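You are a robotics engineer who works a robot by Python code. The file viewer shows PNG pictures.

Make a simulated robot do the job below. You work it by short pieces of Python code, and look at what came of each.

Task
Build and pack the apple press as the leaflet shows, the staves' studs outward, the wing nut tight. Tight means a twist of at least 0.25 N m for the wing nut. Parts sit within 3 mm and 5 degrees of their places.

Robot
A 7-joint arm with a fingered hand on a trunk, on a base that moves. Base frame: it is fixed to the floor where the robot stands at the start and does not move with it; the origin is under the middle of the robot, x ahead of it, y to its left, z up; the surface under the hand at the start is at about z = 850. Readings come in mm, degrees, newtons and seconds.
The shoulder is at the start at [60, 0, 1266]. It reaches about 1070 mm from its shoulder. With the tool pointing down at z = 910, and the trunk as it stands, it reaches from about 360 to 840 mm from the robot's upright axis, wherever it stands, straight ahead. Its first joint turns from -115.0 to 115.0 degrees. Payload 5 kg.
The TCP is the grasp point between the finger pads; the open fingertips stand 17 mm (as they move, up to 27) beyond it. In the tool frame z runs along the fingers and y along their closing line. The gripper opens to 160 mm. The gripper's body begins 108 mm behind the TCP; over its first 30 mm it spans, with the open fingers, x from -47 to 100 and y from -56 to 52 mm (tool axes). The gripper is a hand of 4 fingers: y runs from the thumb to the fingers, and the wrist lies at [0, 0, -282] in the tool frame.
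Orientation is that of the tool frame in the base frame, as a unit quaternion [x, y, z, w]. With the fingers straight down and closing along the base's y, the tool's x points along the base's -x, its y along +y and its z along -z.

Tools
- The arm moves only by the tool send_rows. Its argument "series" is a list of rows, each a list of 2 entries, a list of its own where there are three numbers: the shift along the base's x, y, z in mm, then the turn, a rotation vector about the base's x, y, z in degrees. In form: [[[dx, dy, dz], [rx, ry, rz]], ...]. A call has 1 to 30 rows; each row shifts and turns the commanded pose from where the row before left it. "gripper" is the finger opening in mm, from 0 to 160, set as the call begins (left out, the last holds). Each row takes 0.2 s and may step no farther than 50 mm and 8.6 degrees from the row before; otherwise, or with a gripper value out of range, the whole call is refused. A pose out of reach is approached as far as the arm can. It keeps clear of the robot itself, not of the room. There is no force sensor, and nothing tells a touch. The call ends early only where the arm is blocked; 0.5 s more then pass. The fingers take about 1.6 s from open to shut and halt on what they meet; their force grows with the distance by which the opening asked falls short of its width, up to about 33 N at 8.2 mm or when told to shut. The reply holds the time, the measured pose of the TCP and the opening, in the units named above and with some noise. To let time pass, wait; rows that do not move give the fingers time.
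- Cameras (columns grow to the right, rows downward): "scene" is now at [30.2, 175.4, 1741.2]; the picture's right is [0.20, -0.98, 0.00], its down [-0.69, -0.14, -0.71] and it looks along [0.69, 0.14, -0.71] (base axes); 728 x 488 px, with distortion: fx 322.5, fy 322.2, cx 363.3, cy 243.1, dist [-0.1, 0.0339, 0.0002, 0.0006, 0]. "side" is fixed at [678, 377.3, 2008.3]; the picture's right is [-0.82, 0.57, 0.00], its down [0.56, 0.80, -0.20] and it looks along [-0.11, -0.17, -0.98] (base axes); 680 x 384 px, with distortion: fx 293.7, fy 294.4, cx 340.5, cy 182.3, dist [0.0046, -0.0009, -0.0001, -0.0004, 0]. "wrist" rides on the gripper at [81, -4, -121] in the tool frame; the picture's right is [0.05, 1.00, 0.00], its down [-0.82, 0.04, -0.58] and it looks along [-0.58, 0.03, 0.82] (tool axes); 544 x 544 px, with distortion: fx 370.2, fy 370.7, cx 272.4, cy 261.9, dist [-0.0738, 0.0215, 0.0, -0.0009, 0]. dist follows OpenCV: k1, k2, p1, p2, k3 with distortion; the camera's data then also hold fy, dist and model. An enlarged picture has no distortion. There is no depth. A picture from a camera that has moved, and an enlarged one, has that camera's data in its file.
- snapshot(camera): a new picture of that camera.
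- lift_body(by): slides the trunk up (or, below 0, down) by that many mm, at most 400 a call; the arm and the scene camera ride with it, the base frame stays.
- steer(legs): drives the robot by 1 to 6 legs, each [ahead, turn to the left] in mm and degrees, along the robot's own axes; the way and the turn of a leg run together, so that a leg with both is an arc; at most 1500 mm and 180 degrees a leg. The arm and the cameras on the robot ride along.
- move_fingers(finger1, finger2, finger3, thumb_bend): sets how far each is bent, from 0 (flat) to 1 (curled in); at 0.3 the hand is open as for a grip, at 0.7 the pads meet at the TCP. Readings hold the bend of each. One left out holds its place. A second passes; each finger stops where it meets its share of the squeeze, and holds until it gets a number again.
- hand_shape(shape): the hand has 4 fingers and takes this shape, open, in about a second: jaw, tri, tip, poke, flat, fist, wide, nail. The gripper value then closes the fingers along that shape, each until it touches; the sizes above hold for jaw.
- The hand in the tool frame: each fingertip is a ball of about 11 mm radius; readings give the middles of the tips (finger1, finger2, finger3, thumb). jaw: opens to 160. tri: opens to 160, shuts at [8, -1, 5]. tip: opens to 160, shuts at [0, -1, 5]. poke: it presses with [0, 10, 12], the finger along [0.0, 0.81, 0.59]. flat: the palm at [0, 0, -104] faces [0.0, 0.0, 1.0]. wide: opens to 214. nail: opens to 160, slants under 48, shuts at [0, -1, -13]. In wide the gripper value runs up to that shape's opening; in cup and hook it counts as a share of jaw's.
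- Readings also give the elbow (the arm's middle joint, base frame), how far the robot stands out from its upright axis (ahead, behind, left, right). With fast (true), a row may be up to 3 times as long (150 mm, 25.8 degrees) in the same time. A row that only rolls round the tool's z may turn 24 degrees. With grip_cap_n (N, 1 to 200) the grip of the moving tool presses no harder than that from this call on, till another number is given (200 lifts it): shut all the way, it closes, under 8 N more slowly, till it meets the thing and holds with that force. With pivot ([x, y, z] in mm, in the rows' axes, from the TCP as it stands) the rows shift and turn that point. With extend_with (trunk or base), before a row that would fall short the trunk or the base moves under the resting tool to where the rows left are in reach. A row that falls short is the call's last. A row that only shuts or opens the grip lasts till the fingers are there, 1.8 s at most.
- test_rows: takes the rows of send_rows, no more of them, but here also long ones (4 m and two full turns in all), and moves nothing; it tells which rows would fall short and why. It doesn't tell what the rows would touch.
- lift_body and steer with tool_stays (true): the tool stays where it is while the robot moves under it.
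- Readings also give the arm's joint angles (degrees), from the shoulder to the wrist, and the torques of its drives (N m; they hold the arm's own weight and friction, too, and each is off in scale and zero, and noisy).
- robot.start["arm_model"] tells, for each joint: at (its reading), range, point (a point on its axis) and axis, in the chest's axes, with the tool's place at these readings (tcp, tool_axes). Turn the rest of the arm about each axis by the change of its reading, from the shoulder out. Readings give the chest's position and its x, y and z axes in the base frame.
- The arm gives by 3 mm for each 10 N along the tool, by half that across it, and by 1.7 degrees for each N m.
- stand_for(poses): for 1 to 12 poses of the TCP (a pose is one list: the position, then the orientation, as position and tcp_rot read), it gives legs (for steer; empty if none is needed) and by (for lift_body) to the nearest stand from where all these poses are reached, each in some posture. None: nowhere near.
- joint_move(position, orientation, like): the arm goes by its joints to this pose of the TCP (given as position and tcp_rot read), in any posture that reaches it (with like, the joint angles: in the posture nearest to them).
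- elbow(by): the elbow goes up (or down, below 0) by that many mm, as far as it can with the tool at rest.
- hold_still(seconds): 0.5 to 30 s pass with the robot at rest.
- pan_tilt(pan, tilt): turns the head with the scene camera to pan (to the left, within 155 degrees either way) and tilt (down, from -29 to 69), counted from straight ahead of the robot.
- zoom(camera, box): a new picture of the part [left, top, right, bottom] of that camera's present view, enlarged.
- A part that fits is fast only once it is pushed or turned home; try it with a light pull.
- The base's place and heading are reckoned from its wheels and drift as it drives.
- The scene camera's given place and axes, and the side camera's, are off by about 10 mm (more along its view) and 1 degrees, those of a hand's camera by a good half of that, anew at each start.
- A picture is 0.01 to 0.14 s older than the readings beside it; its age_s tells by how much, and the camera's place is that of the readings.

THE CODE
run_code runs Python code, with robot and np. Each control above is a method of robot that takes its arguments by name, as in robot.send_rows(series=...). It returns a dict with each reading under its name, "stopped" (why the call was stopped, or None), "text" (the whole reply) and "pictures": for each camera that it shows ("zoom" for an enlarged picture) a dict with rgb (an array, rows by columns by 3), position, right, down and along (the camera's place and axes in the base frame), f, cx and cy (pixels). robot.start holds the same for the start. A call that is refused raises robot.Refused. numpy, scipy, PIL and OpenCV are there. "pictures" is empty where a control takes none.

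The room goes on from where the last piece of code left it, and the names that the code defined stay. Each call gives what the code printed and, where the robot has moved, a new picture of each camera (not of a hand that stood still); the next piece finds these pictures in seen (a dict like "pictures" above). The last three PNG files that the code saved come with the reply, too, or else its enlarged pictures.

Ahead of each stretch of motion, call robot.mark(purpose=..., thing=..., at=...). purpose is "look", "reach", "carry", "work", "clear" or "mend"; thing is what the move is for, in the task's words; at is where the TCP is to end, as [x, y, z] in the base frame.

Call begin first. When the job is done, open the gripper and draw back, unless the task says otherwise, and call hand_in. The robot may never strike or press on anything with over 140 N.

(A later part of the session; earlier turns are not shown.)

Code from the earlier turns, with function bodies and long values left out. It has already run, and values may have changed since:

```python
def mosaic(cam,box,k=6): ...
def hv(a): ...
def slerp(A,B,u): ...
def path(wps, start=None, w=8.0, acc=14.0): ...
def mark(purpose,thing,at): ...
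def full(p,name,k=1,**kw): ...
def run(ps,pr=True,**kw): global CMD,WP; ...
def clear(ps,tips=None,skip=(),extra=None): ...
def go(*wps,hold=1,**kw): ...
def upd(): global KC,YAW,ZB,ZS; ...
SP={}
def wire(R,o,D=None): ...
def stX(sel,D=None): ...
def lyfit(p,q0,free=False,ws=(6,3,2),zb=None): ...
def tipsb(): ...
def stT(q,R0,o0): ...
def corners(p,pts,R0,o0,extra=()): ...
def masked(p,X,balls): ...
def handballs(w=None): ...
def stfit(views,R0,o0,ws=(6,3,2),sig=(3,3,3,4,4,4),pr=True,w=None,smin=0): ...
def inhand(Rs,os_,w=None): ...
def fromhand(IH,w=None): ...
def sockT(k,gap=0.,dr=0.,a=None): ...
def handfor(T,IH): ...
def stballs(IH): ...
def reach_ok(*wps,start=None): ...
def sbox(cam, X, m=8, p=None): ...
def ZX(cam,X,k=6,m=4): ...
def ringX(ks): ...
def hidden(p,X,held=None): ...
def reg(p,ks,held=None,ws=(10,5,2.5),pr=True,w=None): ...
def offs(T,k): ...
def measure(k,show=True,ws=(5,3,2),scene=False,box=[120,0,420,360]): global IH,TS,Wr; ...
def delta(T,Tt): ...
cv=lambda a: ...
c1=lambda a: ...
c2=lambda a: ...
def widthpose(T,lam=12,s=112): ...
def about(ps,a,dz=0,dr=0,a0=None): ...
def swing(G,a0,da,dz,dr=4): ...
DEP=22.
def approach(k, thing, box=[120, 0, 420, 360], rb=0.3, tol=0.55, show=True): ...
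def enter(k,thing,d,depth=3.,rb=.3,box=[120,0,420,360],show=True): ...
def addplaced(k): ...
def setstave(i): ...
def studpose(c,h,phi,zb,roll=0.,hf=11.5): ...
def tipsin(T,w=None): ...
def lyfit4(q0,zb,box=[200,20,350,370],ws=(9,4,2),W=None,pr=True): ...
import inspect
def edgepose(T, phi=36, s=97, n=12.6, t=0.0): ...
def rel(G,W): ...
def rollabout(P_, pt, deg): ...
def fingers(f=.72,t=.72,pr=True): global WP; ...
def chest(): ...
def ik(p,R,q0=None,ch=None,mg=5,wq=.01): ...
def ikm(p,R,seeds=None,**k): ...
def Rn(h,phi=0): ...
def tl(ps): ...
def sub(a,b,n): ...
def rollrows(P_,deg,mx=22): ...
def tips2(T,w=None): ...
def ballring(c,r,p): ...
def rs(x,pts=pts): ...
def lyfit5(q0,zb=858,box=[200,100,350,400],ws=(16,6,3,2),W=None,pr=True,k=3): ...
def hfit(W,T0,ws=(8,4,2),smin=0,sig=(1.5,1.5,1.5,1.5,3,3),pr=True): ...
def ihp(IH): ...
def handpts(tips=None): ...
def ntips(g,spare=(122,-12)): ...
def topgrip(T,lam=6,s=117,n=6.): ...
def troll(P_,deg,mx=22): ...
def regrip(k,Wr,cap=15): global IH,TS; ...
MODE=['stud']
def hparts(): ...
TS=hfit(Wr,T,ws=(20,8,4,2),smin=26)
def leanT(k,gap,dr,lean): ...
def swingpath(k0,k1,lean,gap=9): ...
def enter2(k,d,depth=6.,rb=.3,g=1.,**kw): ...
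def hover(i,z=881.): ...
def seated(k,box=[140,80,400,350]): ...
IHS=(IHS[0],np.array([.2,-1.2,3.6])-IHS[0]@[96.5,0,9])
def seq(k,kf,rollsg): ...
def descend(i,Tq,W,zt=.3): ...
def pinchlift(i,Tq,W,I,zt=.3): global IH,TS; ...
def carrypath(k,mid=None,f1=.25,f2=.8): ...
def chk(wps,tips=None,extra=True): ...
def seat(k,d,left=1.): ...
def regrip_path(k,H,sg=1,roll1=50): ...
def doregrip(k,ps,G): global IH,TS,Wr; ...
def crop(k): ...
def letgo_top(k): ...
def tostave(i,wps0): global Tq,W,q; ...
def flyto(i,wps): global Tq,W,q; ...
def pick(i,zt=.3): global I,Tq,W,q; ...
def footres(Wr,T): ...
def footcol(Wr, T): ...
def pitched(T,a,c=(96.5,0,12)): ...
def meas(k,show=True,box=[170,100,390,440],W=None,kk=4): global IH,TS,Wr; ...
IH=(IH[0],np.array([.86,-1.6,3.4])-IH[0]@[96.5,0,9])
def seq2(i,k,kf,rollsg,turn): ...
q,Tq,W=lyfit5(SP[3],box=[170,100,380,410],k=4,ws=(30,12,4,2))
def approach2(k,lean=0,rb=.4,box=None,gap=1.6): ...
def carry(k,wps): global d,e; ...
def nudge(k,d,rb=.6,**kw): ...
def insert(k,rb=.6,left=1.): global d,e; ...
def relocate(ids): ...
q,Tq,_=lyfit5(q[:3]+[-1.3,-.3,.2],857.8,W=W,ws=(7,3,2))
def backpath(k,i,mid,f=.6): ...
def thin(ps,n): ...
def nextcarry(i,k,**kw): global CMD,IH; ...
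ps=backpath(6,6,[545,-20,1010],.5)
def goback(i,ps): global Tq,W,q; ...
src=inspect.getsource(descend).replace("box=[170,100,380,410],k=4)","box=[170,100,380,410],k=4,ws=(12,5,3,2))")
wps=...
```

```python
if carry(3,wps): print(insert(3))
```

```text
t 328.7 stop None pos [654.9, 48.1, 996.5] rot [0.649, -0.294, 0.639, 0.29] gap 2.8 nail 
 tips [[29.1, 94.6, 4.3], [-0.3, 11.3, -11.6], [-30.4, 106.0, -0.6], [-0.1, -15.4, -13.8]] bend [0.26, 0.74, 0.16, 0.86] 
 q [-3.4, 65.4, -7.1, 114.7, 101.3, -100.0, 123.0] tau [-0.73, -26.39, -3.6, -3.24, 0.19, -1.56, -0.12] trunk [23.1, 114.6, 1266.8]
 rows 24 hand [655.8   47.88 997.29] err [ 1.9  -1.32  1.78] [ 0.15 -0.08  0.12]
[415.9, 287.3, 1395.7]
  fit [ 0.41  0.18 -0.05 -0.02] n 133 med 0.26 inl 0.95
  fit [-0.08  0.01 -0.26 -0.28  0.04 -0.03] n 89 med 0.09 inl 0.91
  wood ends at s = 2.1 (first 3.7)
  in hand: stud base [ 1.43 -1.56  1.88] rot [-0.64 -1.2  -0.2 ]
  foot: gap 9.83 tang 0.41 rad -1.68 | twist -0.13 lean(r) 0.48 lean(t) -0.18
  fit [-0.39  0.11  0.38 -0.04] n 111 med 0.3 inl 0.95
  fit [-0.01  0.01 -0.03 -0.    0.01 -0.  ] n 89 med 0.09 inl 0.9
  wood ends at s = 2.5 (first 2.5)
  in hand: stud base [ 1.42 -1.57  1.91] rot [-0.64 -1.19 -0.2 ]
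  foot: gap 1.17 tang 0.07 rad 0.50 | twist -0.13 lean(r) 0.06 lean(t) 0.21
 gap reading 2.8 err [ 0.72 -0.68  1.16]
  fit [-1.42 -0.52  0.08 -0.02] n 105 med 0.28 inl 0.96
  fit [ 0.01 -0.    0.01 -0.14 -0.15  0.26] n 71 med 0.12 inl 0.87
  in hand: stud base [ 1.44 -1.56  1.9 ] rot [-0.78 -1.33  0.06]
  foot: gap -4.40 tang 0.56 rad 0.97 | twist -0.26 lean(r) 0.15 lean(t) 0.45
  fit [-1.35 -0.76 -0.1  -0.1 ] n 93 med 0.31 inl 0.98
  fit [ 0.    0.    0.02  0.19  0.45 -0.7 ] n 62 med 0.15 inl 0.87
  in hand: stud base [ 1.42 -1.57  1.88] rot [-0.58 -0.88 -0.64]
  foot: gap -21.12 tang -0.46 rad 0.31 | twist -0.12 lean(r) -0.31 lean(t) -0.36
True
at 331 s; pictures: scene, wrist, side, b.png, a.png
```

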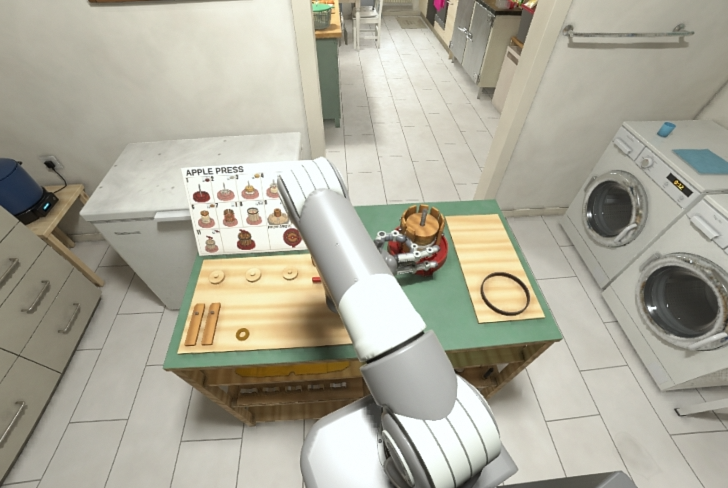

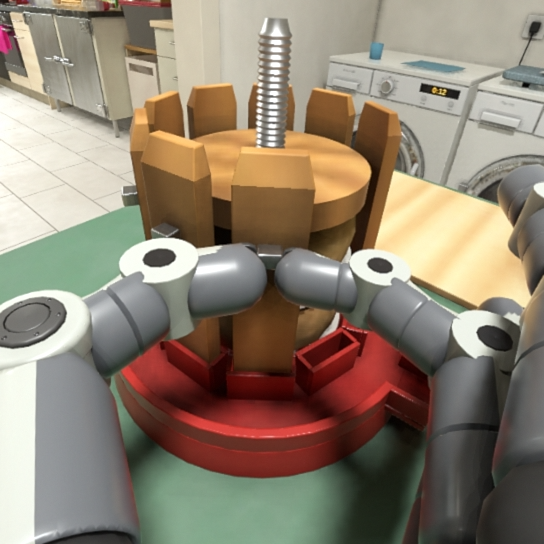

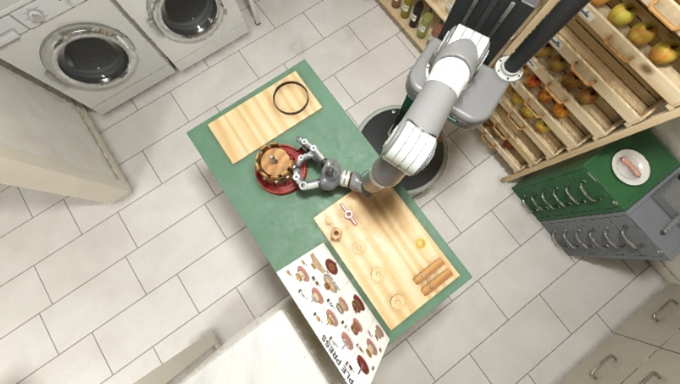

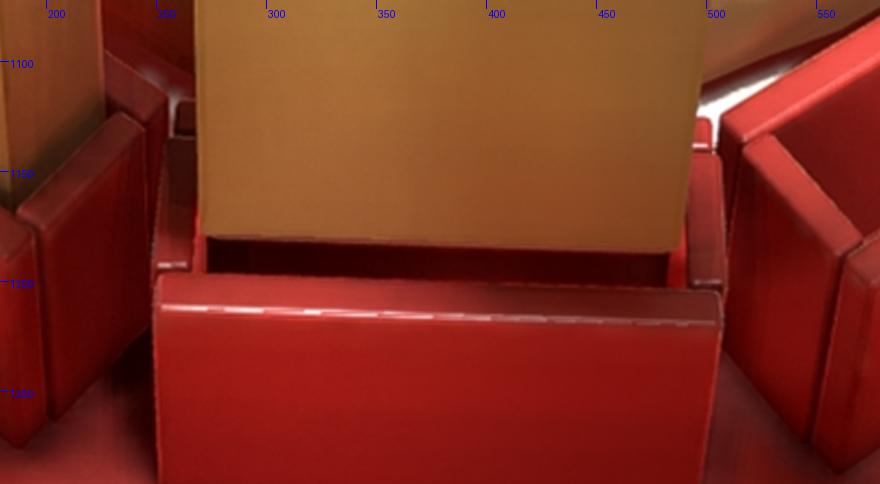

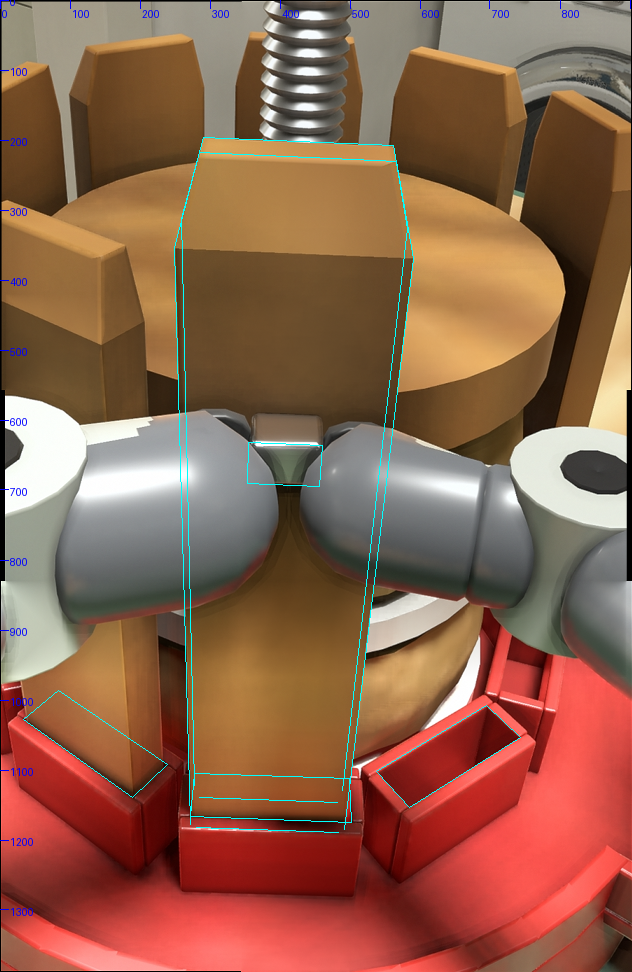

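```python
ps=backpath(3,7,[575,260,990],.55);print(len(ps))
for k,kw in((4,dict(mid=[600,250,1025],f1=.2,f2=.97)),(4,dict(mid=[600,300,1025],f1=.2,f2=.9)),(5,dict(mid=[590,200,1025],f1=.2,f2=.9)),(5,dict(mid=[575,30,1030],f1=.05,f2=.4))):
    p2=nextcarry(7,k,**kw);print(k,kw,tl(thin(ps,12)+thin(p2,18))[:170].split('\n')[0]);clear(p2[2:-2],[[30,95,4],[0,11,-11],[-30,95,4],[0,-15,-13]],extra=stballs(IHS),skip=('st7','sd7'))
```

```text
clear 19 {'sd8': (11.1, 18, [0.0, -40.0, -19.0]), 'sd7': (11.7, 18, [0.0, 17.0, -11.0]), 'st7': (15.3, 18, [0.0, 17.0, -11.0]), 'st8': (17.1, 18, [0.0, -28.0, -15.0]), 'table': (23.1, 18, [0.0, 17.0, -11.0])}
23
4 {'mid': [600, 250, 1025], 'f1': 0.2, 'f2': 0.97} every row is in reach
clear 22 {'sockets': (13.7, 21, [-91.0, -1.0, 15.0]), 'pl3': (14.4, 21, [-91.0, -12.0, 15.0]), 'stack': (15.7, 21, [-91.0, -1.0, 15.0]), 'tray': (21.2, 21, [-91.0, 9.0, 15.0]), 'ps3': (24.4, 19, [-55.0, -12.0, 12.0])}
4 {'mid': [600, 300, 1025], 'f1': 0.2, 'f2': 0.9} every row is in reach
clear 23 {'sockets': (13.5, 22, [-91.0, -1.0, 15.0]), 'pl3': (14.3, 22, [-91.0, -12.0, 15.0]), 'stack': (15.5, 22, [-91.0, -1.0, 15.0]), 'tray': (21.0, 22, [-91.0, 9.0, 15.0]), 'ps3': (24.5, 22, [-38.0, -12.0, 11.0])}
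5 {'mid': [590, 200, 1025], 'f1': 0.2, 'f2': 0.9} would fall short: row 21, 22, 23 (row 21: joint 4 at its end (1 is at the shoulder); short by 47.0 mm and 7.0 degrees; another posture of the arm reaches the last pose; w
clear 24 {'pl6': (1.6, 19, [-30.0, 95.0, 4.0]), 'pl3': (4.1, 16, [-30.0, 95.0, 4.0]), 'stack': (4.3, 18, [-30.0, 95.0, 4.0]), 'ps6': (11.2, 20, [-30.0, 95.0, 4.0]), 'sockets': (13.5, 23, [-91.0, -1.0, 15.0]), 'ps3': (20.0, 15, [-30.0, 95.0, 4.0]), 'tray': (21.0, 23, [-91.0, 9.0, 15.0])}
5 {'mid': [575, 30, 1030], 'f1': 0.05, 'f2': 0.4} every row is in reach
clear 26 {'sockets': (13.7, 25, [-91.0, -1.0, 15.0]), 'pl6': (14.4, 25, [-91.0, 9.0, 15.0]), 'stack': (16.0, 25, [-91.0, -1.0, 15.0]), 'tray': (21.2, 25, [-91.0, 9.0, 15.0]), 'ps6': (24.5, 25, [-38.0, 9.0, 11.0])}
at 331 s; pictures: scene, wrist, side
```

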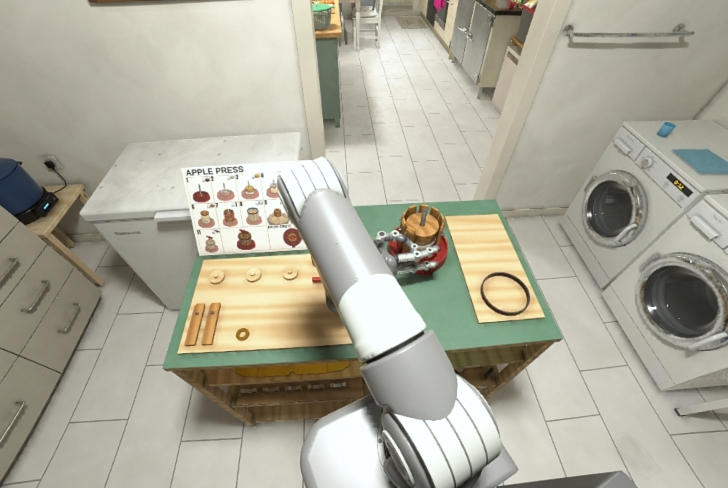

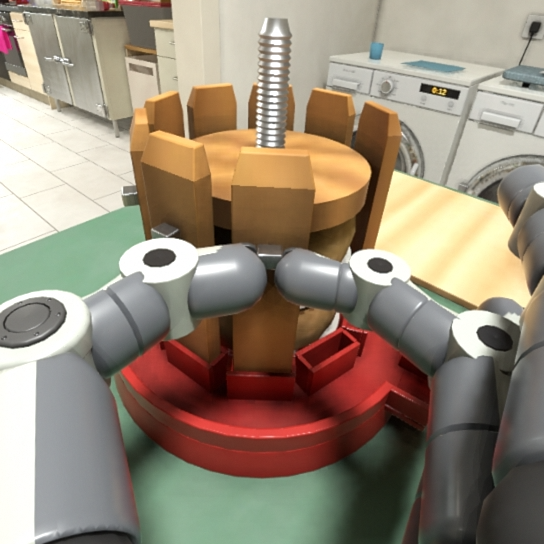

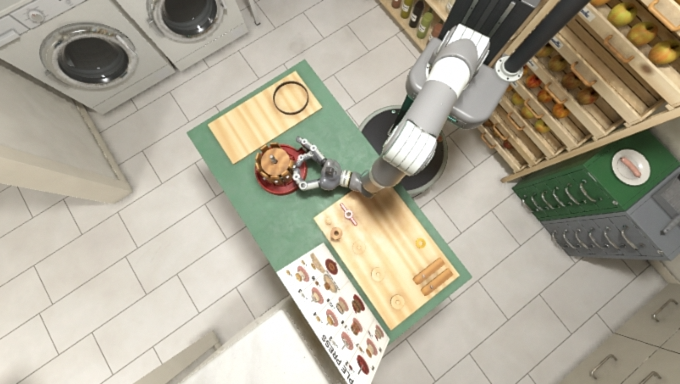

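```python
if goback(7,ps) and pick(7,1.1):
    wps=carrypath(4,mid=[598,250,1025],f1=.2,f2=.97);print(chk(wps))
```

```text
t 337.8 stop None pos [489.3, 648.3, 881.7] rot [1.0, 0.003, 0.001, -0.001] gap 13.9 nail 
 tips [[30.3, 124.0, -15.0], [0.4, 17.1, -11.4], [-29.8, 124.5, -15.5], [0.1, -20.6, -14.1]] bend [0.01, 0.72, 0.01, 0.57] 
 q [-2.6, 71.5, 47.1, 76.0, 141.8, -66.4, 10.2] tau [-0.71, -30.43, 9.25, -7.71, 0.16, -0.26, -0.05] trunk [23.9, 114.0, 1265.6]
 rows 25 hand [488.56 649.11 882.73] err [-0.78  0.87  1.73] [ 0.09 -0.02 -0.04]
  fit [488.24 648.91   0.4  858.16] n 69 med 0.19 inl 1.0
  tips (s,t,n): finger [ 96.29 -16.92  35.95] thumb [96.35 20.78 38.7 ]
  fit [488.02 649.21   0.36 858.54] n 68 med 0.1 inl 0.99
  in hand: stud base [-2.04 -1.1   0.78] rot [-0.17  0.03  0.08]
[-0.52, -30.49, 8.55, -7.73, 0.1, -0.14, 0.07]
gap 1.4 [-0.3, 10.4, -10.9] [0.3, -14.6, -14.1]
  fit [ 0.68  0.48  0.6   0.3  -1.22 -0.33] n 88 med 0.09 inl 0.89
  in hand: stud base [ 0.9  -1.69  2.94] rot [ 0.31 -5.42 -0.32]
foot z 868.8
clear 24 {'sockets': (7.0, 23, [-90.0, -2.0, 16.0]), 'stack': (8.0, 23, [-90.0, -2.0, 16.0]), 'pl3': (9.9, 23, [-90.0, -13.0, 16.0]), 'tray': (14.5, 23, [-90.0, -2.0, 16.0]), 'ps3': (21.9, 23, [-37.0, -12.0, 11.0])}
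[874, 885, 895, 905, 909, 907, 906, 906, 906, 908, 910, 914, 919, 924, 927, 927, 926, 924, 923, 922, 921, 920, 916, 907, 900]
True
at 341 s; pictures: scene, wrist, side, b.png, a.png
```

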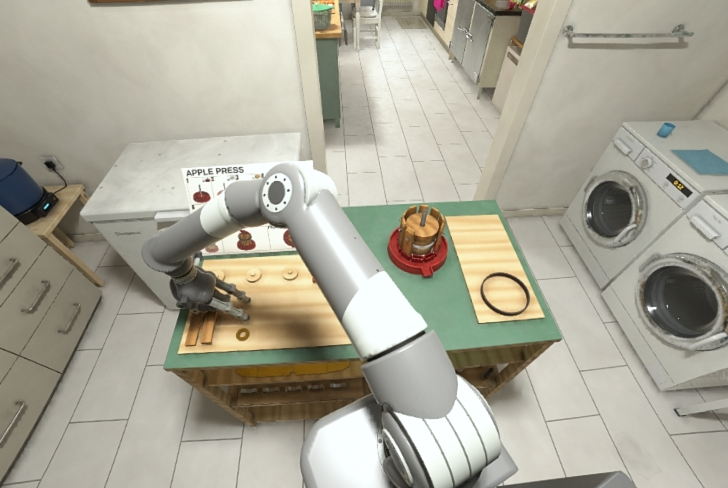

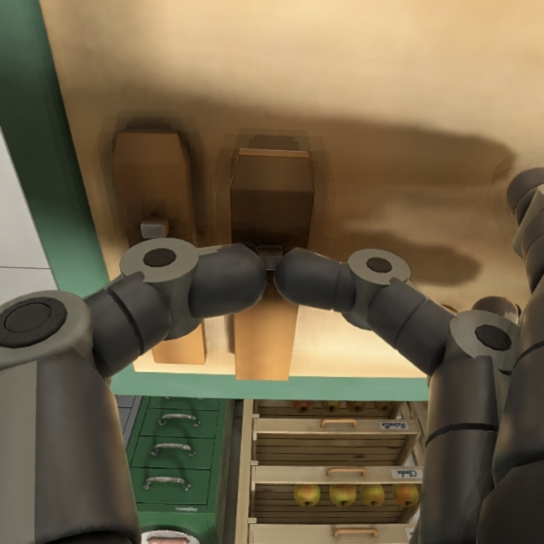

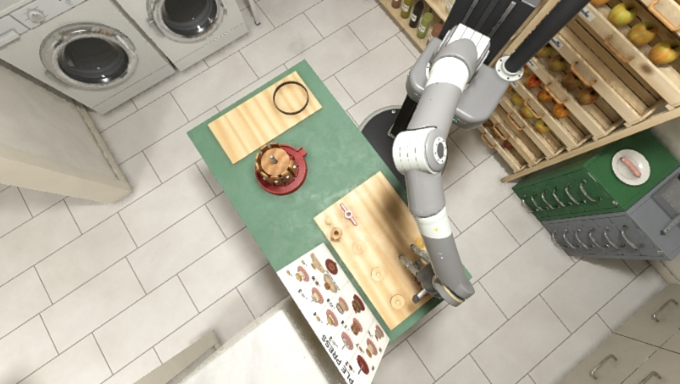

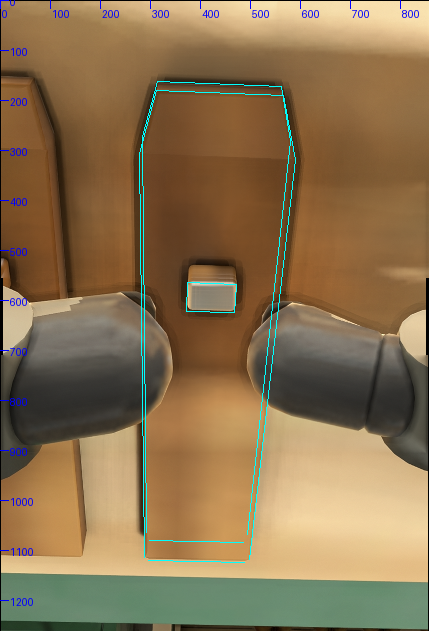

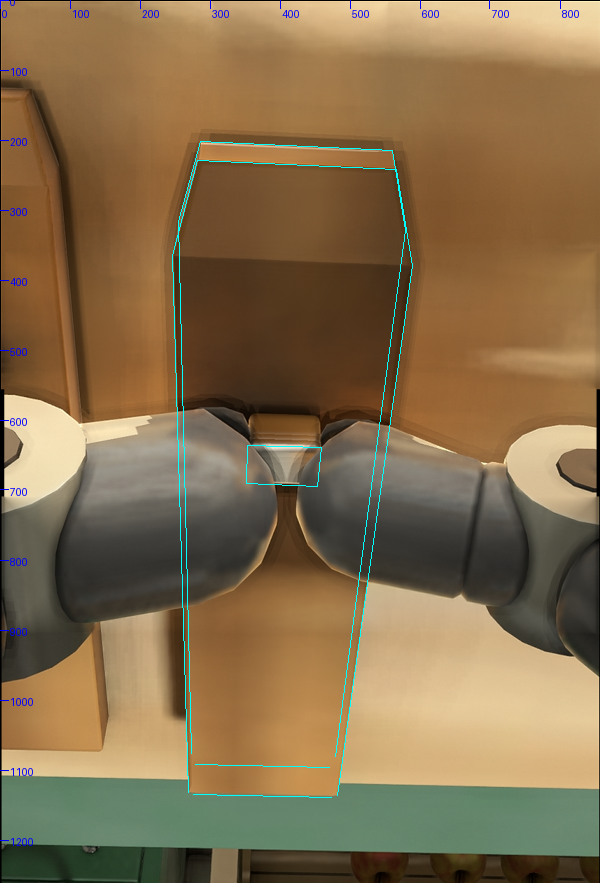

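```python
if carry(4,wps): print(insert(4))
```

```text
t 347.1 stop None pos [631.4, 11.6, 994.4] rot [0.737, -0.087, 0.666, 0.078] gap 1.4 nail 
 tips [[29.5, 94.7, 3.4], [0.5, 10.1, -11.3], [-30.7, 95.8, 4.4], [0.3, -14.6, -14.1]] bend [0.27, 0.74, 0.26, 0.86] 
 q [5.3, 67.6, -22.7, 134.3, 57.5, -119.4, 156.6] tau [-0.41, -21.87, -5.14, -0.12, 1.18, -0.91, 0.02] trunk [23.4, 113.9, 1265.8]
 rows 27 hand [631.31  11.19 993.54] err [ 0.56 -0.42 -2.81] [0.45 0.23 0.03]
[441.0, 223.3, 1382.0]
  fit [-1.51  0.32 -1.98  0.06] n 92 med 0.29 inl 0.91
  fit [-0.16 -0.05 -0.51 -0.09  0.45  0.04] n 88 med 0.14 inl 0.92
  wood ends at s = 2.4 (first 1.8)
  in hand: stud base [ 0.77 -1.64  3.46] rot [ 0.22 -4.98 -0.28]
  foot: gap 6.93 tang 0.33 rad 0.11 | twist -0.11 lean(r) -0.77 lean(t) -0.34
  fit [-1.79 -0.94 -1.24  0.06] n 84 med 0.37 inl 0.89
  fit [-0.02 -0.01  0.01 -0.04  0.03  0.01] n 86 med 0.11 inl 0.98
  wood ends at s = 2.3 (first 2.2)
  in hand: stud base [ 0.75 -1.63  3.46] rot [ 0.18 -4.95 -0.27]
  foot: gap 2.85 tang 0.14 rad -0.61 | twist 0.35 lean(r) 0.21 lean(t) 0.04
  fit [-0.28  0.11  0.19  0.06] n 82 med 0.27 inl 0.91
  fit [-0.01  0.   -0.02 -0.03 -0.01 -0.  ] n 85 med 0.12 inl 0.96
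  wood ends at s = 2.1 (first 2.2)
  in hand: stud base [ 0.74 -1.63  3.48] rot [ 0.15 -4.96 -0.28]
  foot: gap 1.99 tang -0.19 rad 1.11 | twist 0.30 lean(r) 0.22 lean(t) -0.01
 gap reading 1.4 err [ 2.84 -1.94 -0.6 ]
  fit [-0.02 -0.91 -1.22  0.17] n 92 med 0.32 inl 0.95
  fit [ 0.01 -0.01  0.04 -0.    0.07  0.  ] n 71 med 0.09 inl 0.92
  in hand: stud base [ 0.75 -1.62  3.44] rot [ 0.15 -4.89 -0.27]
  foot: gap -4.37 tang -0.14 rad 0.32 | twist 0.24 lean(r) 0.16 lean(t) 0.12
  fit [ 1.05  0.35 -0.61 -0.01] n 86 med 0.35 inl 0.95
  fit [ 0.   -0.27 -0.08  1.61  0.53 -0.16] n 62 med 0.17 inl 0.9
  in hand: stud base [ 0.73 -1.44  3.53] rot [ 1.76 -4.37 -0.37]
  foot: gap -19.53 tang 0.18 rad 0.86 | twist 1.96 lean(r) -0.26 lean(t) -0.18
True
at 351 s; pictures: scene, wrist, side, b.png, a.png
```

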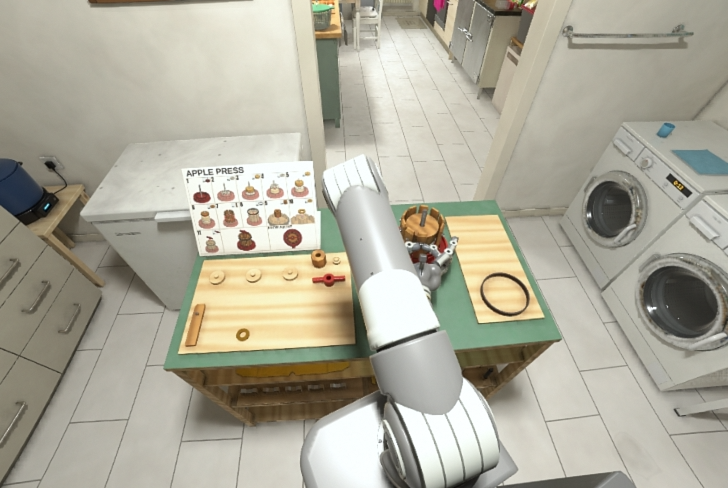

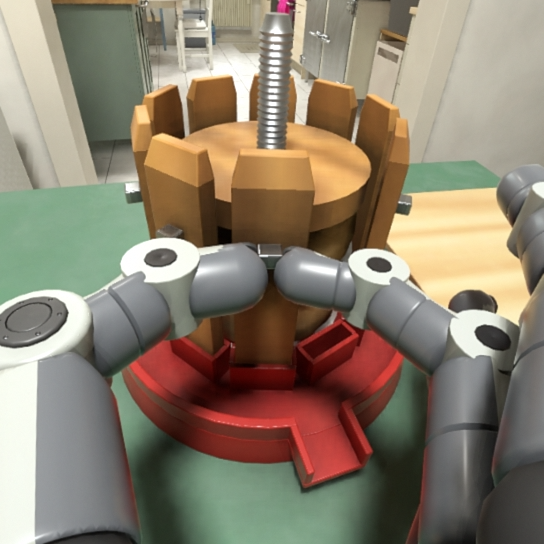

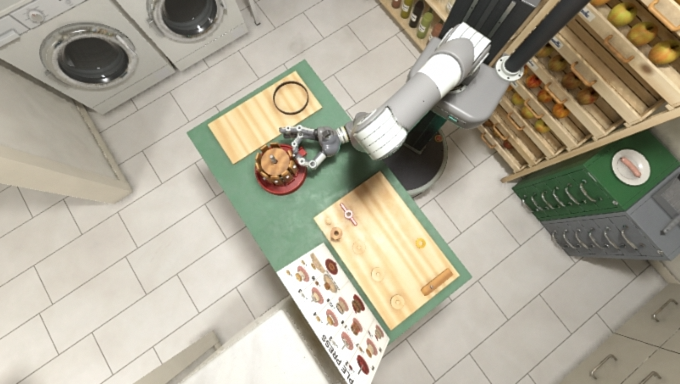

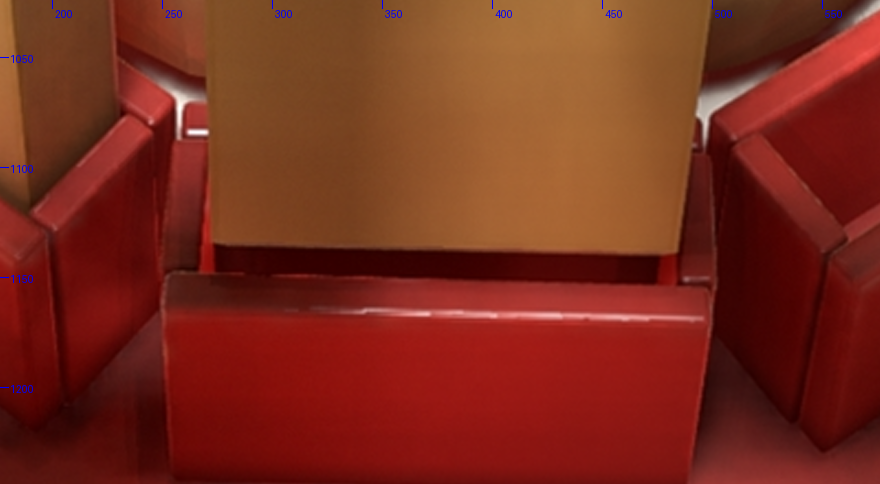

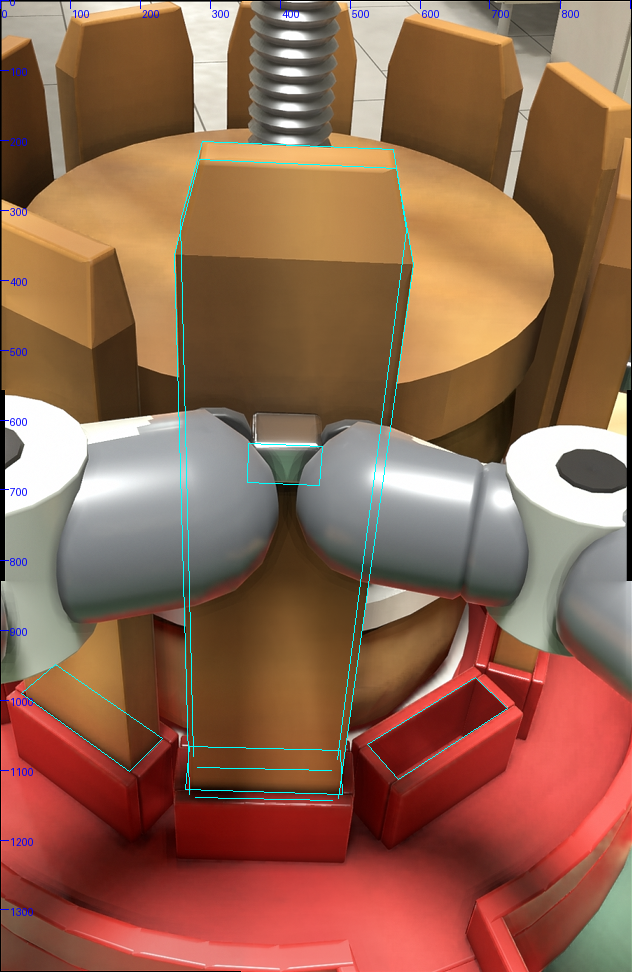

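```python
for mid,f in(([585,240,985],.08),([585,240,985],.2)):
    ps=backpath(4,8,mid,f);p2=nextcarry(8,5,mid=[572,30,1030],f1=.05,f2=.4);t=tl(thin(ps,14)+thin(p2,16));print(len(ps),t[:170].split('\n')[0])
    if t.startswith('every'): break
clear(p2[2:-2],[[30,95,4],[0,11,-11],[-30,95,4],[0,-15,-13]],extra=stballs(IHS),skip=('st8','sd8'))
```

```text
clear 19 {'sd8': (11.7, 18, [0.0, 17.0, -11.0]), 'st8': (15.3, 18, [0.0, 17.0, -11.0]), 'table': (23.1, 18, [0.0, 17.0, -11.0])}
23 every row is in reach
clear 27 {'sockets': (13.7, 26, [-91.0, -1.0, 15.0]), 'pl6': (14.4, 26, [-91.0, 9.0, 15.0]), 'pl4': (14.4, 26, [-91.0, -12.0, 15.0]), 'stack': (16.1, 26, [-91.0, -1.0, 15.0]), 'tray': (21.2, 26, [-91.0, 9.0, 15.0]), 'ps6': (24.6, 26, [-38.0, 9.0, 11.0]), 'ps4': (24.6, 26, [-38.0, -12.0, 11.0])}
at 351 s; pictures: scene, wrist, side
```

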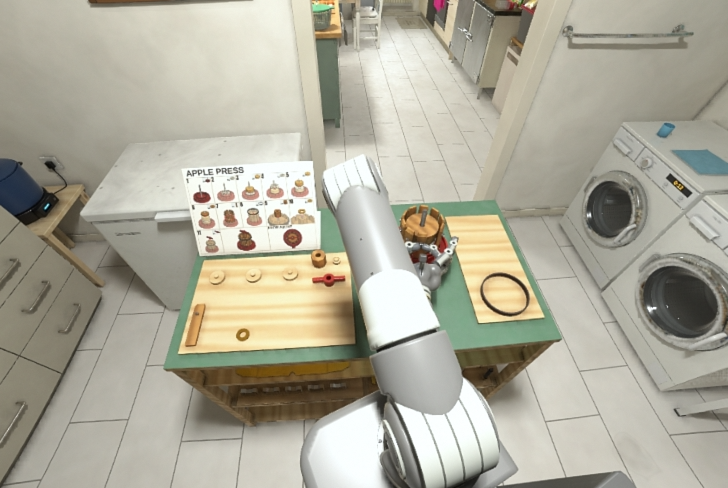

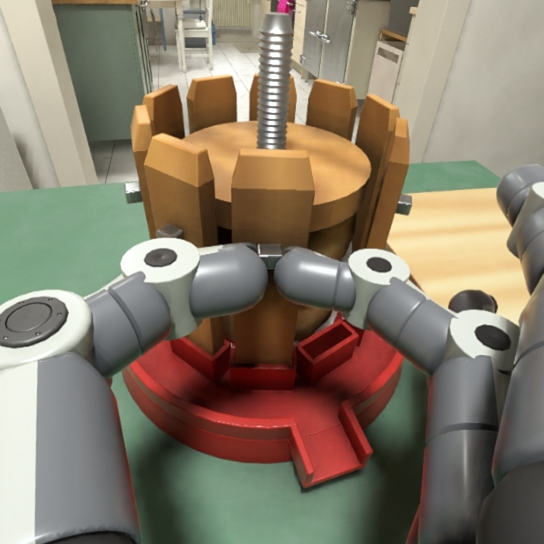

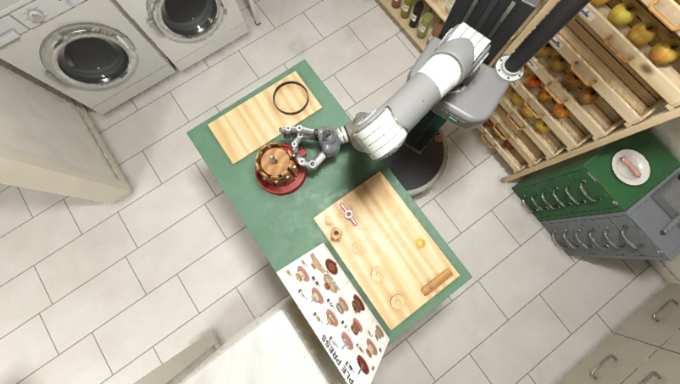

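```python
relocate([8]);ps=backpath(4,8,[585,240,985],.08)
if goback(8,ps) and pick(8,.8):
    wps=carrypath(5,mid=[572,30,1030],f1=.05,f2=.4);print(chk(wps))
```

```text
8 [488.5 697.8   0.3] [488.5 697.8   0.3]
clear 19 {'sd8': (11.7, 18, [0.0, 17.0, -11.0]), 'st8': (15.3, 18, [0.0, 17.0, -11.0]), 'table': (23.1, 18, [0.0, 17.0, -11.0])}
t 357.6 stop None pos [491.1, 695.7, 881.7] rot [1.0, 0.001, -0.001, 0.0] gap 14.2 nail 
 tips [[30.6, 124.6, -15.3], [-0.3, 17.3, -11.5], [-30.2, 124.5, -14.1], [-0.8, -20.5, -14.4]] bend [0.02, 0.72, 0.02, 0.57] 
 q [-7.8, 77.0, 49.9, 64.1, 143.0, -73.2, 10.5] tau [-0.54, -33.28, 8.99, -7.25, 0.12, -0.06, 0.01] trunk [23.6, 115.0, 1265.6]
 rows 25 hand [491.64 695.67 879.9 ] err [ 2.6  -0.64 -1.1 ] [-0.1   0.08 -0.18]
  fit [489.04 696.68   1.08 857.65] n 52 med 0.51 inl 0.77
  tips (s,t,n): finger [ 98.32 -18.33  33.77] thumb [98.93 19.47 36.61]
  fit [488.41 696.25   0.27 858.54] n 58 med 0.23 inl 0.78
  in hand: stud base [ 0.26 -0.2   0.88] rot [ 0.04 -0.09 -0.33]
[-0.57, -32.97, 8.71, -7.44, 0.1, -0.11, 0.01]
gap 2.4 [-0.2, 11.1, -11.9] [0.3, -14.8, -14.4]
  fit [ 0.04  0.15  1.05 -0.52  3.59 -0.06] n 87 med 0.11 inl 0.95
  in hand: stud base [-0.02 -1.32  2.56] rot [-0.52 -0.61 -0.08]
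foot z 881.0
clear 30 {'sockets': (7.0, 29, [-92.0, 9.0, 8.0]), 'stack': (8.3, 29, [-56.0, -1.0, 8.0]), 'pl6': (9.9, 29, [-92.0, 9.0, 8.0]), 'pl4': (9.9, 29, [-2.0, -12.0, 7.0]), 'tray': (14.5, 29, [-92.0, 9.0, 8.0]), 'ps6': (21.9, 29, [-38.0, 9.0, 7.0]), 'ps4': (21.9, 29, [-38.0, -12.0, 8.0])}
[887, 902, 916, 931, 940, 942, 943, 944, 945, 947, 948, 949, 950, 952, 953, 954, 956, 957, 959, 960, 962, 957, 948, 939, 932, 926, 922, 919, 915, 907, 900]
True
at 362 s; pictures: scene, wrist, side, b.png, a.png
```

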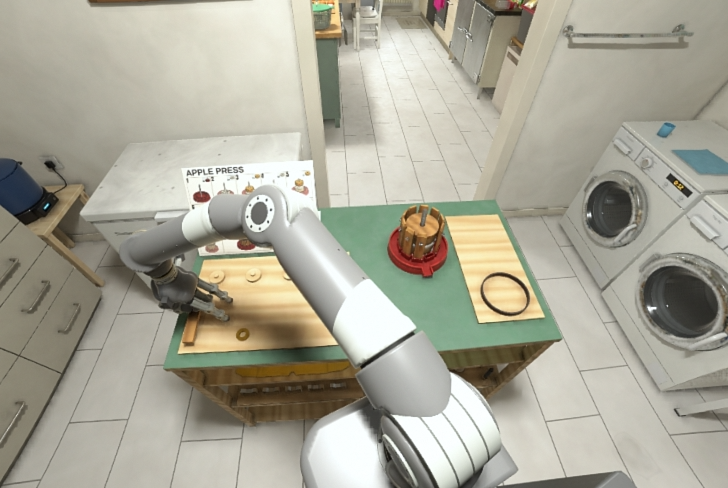

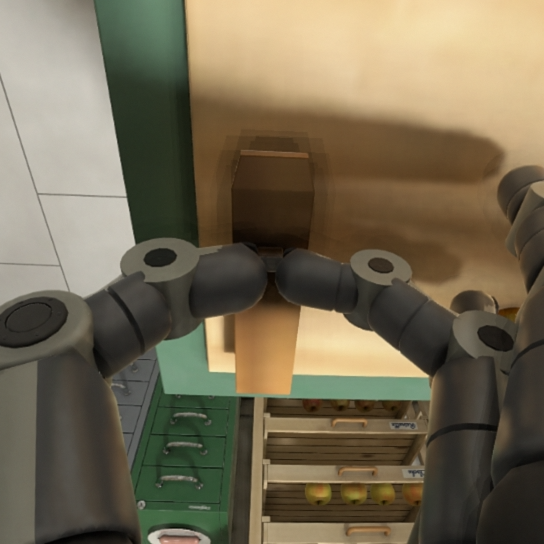

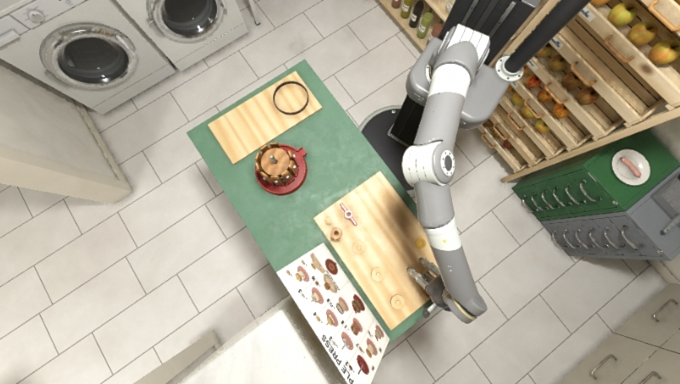

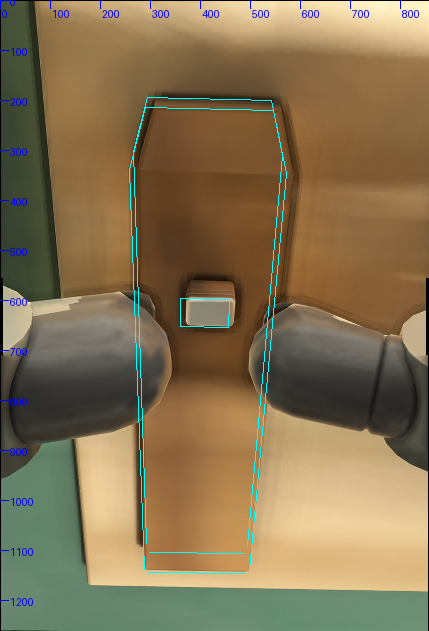

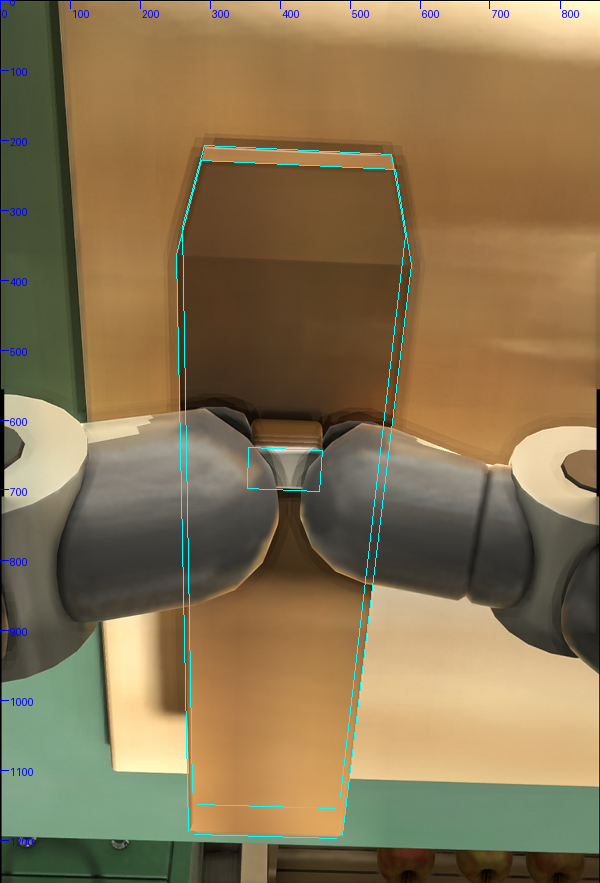

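```python
HS=mosaic('scene',[470,262,540,326],6);HD=mosaic('side',[265,72,318,124],6)
full(HS,'c.png',1.5)
carry(5,wps)
```

```text
t 369.5 stop None pos [639.6, -33.6, 999.0] rot [0.696, 0.143, 0.689, -0.142] gap 2.2 nail 
 tips [[29.6, 95.1, 4.9], [-0.2, 11.1, -11.9], [-29.8, 94.5, 3.8], [0.3, -14.8, -14.4]] bend [0.26, 0.74, 0.27, 0.86] 
 q [102.5, 77.8, 37.9, 114.4, -72.9, -61.1, 98.8] tau [-0.4, -23.12, 10.52, -0.5, 0.01, -1.77, -0.12] trunk [23.5, 114.5, 1265.6]
 rows 33 hand [ 640.33  -33.64 1000.34] err [ 4.52 -1.51  3.33] [ 0.08 -0.03  0.07]
[163.4, -238.9, 1317.6]
  fit [-0.19 -0.39  1.08  0.03] n 76 med 0.32 inl 0.92
  fit [-0.29 -0.43 -0.42 -0.53  0.27  0.22] n 66 med 0.26 inl 0.89
  wood ends at s = 2.4 (first 7.1)
  in hand: stud base [-0.12 -0.85  2.95] rot [-1.06 -2.45  0.13]
  foot: gap 10.28 tang -3.59 rad -6.03 | twist -0.50 lean(r) 1.90 lean(t) 0.15
  fit [-0.78  0.06  0.3   0.02] n 66 med 0.32 inl 0.91
  fit [ 0.14  0.09 -0.13 -1.16  0.18  0.05] n 71 med 0.16 inl 0.97
  wood ends at s = 2.5 (first 5.9)
  in hand: stud base [ 0.08 -0.89  3.05] rot [-2.22 -3.69  0.16]
  foot: gap 2.59 tang 1.23 rad -1.14 | twist -1.21 lean(r) 1.28 lean(t) -0.34
at 371 s; pictures: scene, wrist, side, c.png, a.png, b.png
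```

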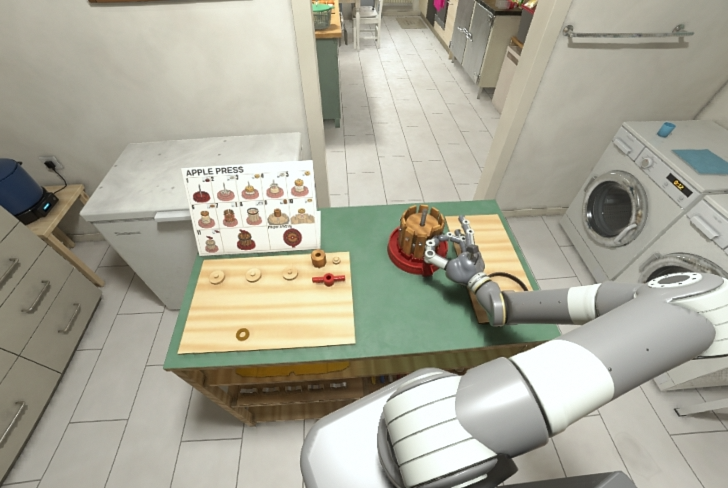

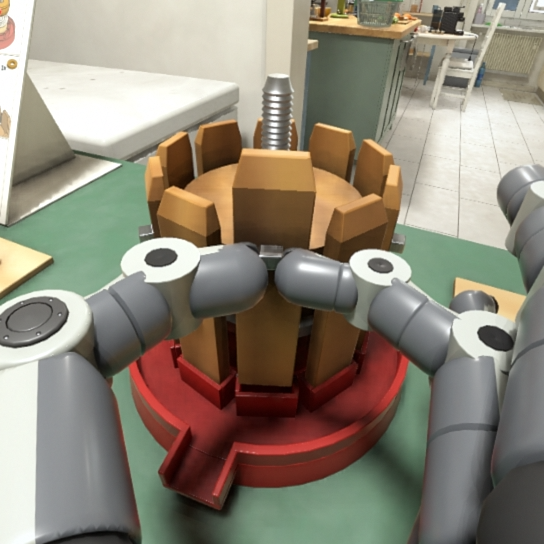

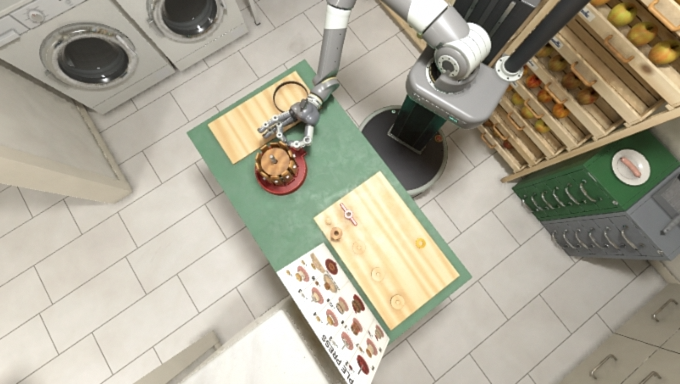

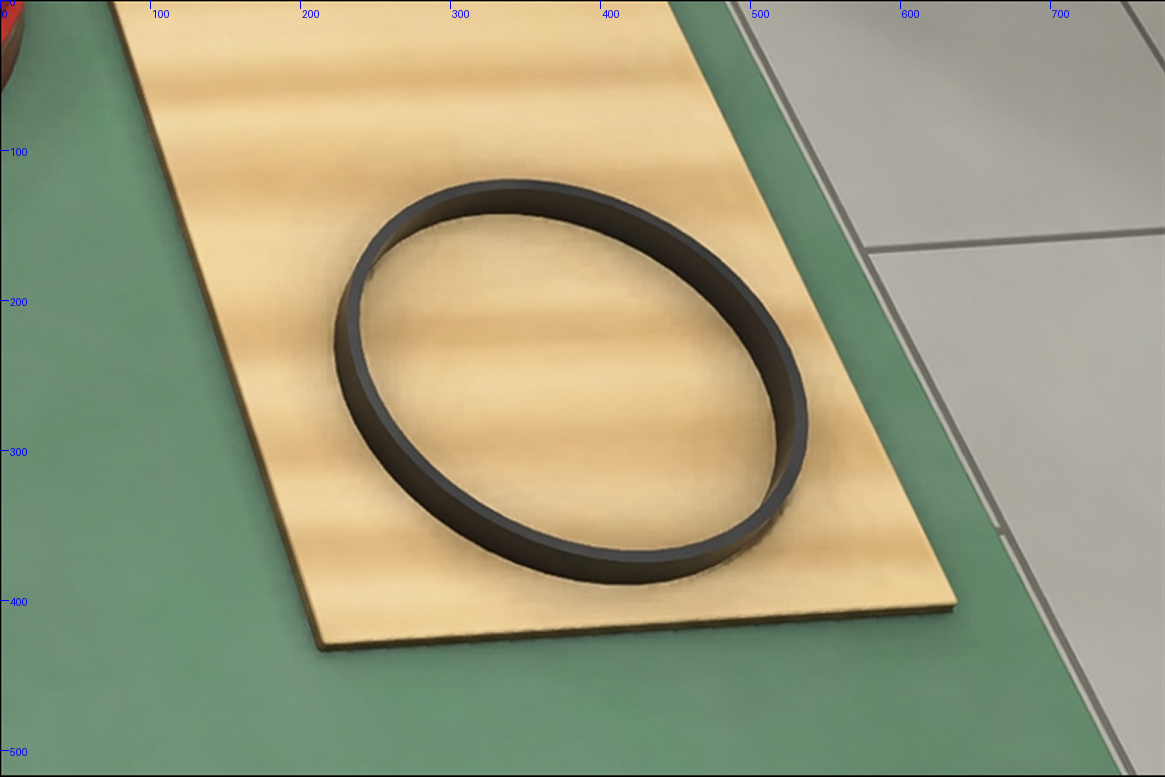

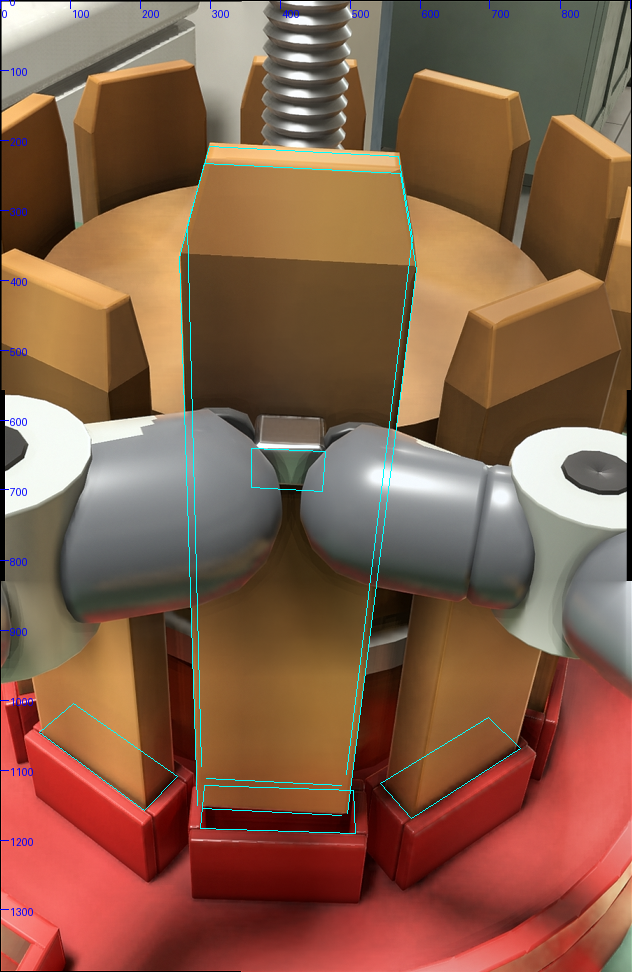

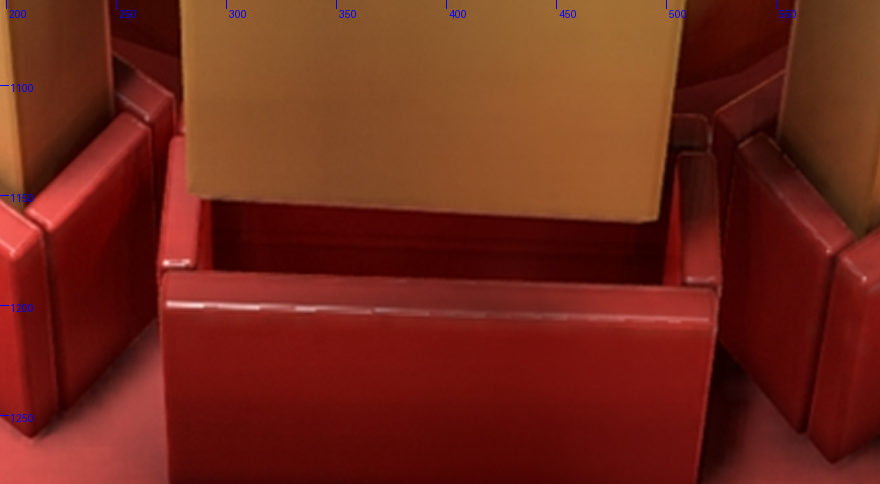

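```python
d,e=meas(5,show=False)
B=delta(TS,sockT(5,2.,.6));mark('carry','stave',B[0]);go((B[0],B[1],3),hold=1,pr=False);d,e=meas(5);crop(5)
print(insert(5))
```

```text
fit [-0.79  0.06  0.27  0.01] n 74 med 0.29 inl 0.92
  fit [-0.    0.    0.   -0.02  0.    0.  ] n 71 med 0.16 inl 0.96
  wood ends at s = 2.5 (first 2.5)
  in hand: stud base [ 0.07 -0.89  3.05] rot [-2.24 -3.69  0.16]
  foot: gap 2.60 tang 1.24 rad -1.13 | twist -1.22 lean(r) 1.28 lean(t) -0.34
  fit [ 0.03 -0.36  0.2   0.  ] n 64 med 0.34 inl 0.95
  fit [-0.01 -0.08 -0.02  2.19  0.03 -0.13] n 71 med 0.17 inl 0.97
  wood ends at s = 2.3 (first 2.2)
  in hand: stud base [ 0.06 -0.92  3.07] rot [-0.04 -3.66  0.1 ]
  foot: gap 1.40 tang 0.67 rad 1.22 | twist 2.25 lean(r) 0.04 lean(t) -0.11
 gap reading 2.0 err [ 2.83 -0.63  2.71]
  fit [-0.12  0.48 -0.64  0.01] n 68 med 0.39 inl 0.97
  fit [-0.08  0.02 -0.52  0.37  0.73 -0.34] n 52 med 0.08 inl 1.0
  in hand: stud base [-0.02 -0.96  3.6 ] rot [ 0.33 -2.92 -0.23]
  foot: gap -3.15 tang 0.39 rad 1.72 | twist 2.63 lean(r) -0.53 lean(t) -0.35
  fit [-0.35 -0.94  0.68 -0.08] n 56 med 0.36 inl 0.91
  fit [0.56 0.06 1.08 0.06 0.56 0.56] n 25 med 0.19 inl 0.8
  in hand: stud base [ 0.45 -1.01  2.5 ] rot [ 0.38 -2.37  0.34]
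  foot: gap -22.96 tang 0.06 rad 2.93 | twist 2.70 lean(r) -1.20 lean(t) 0.16
True
at 374 s; pictures: scene, wrist, side, b.png, a.png
```

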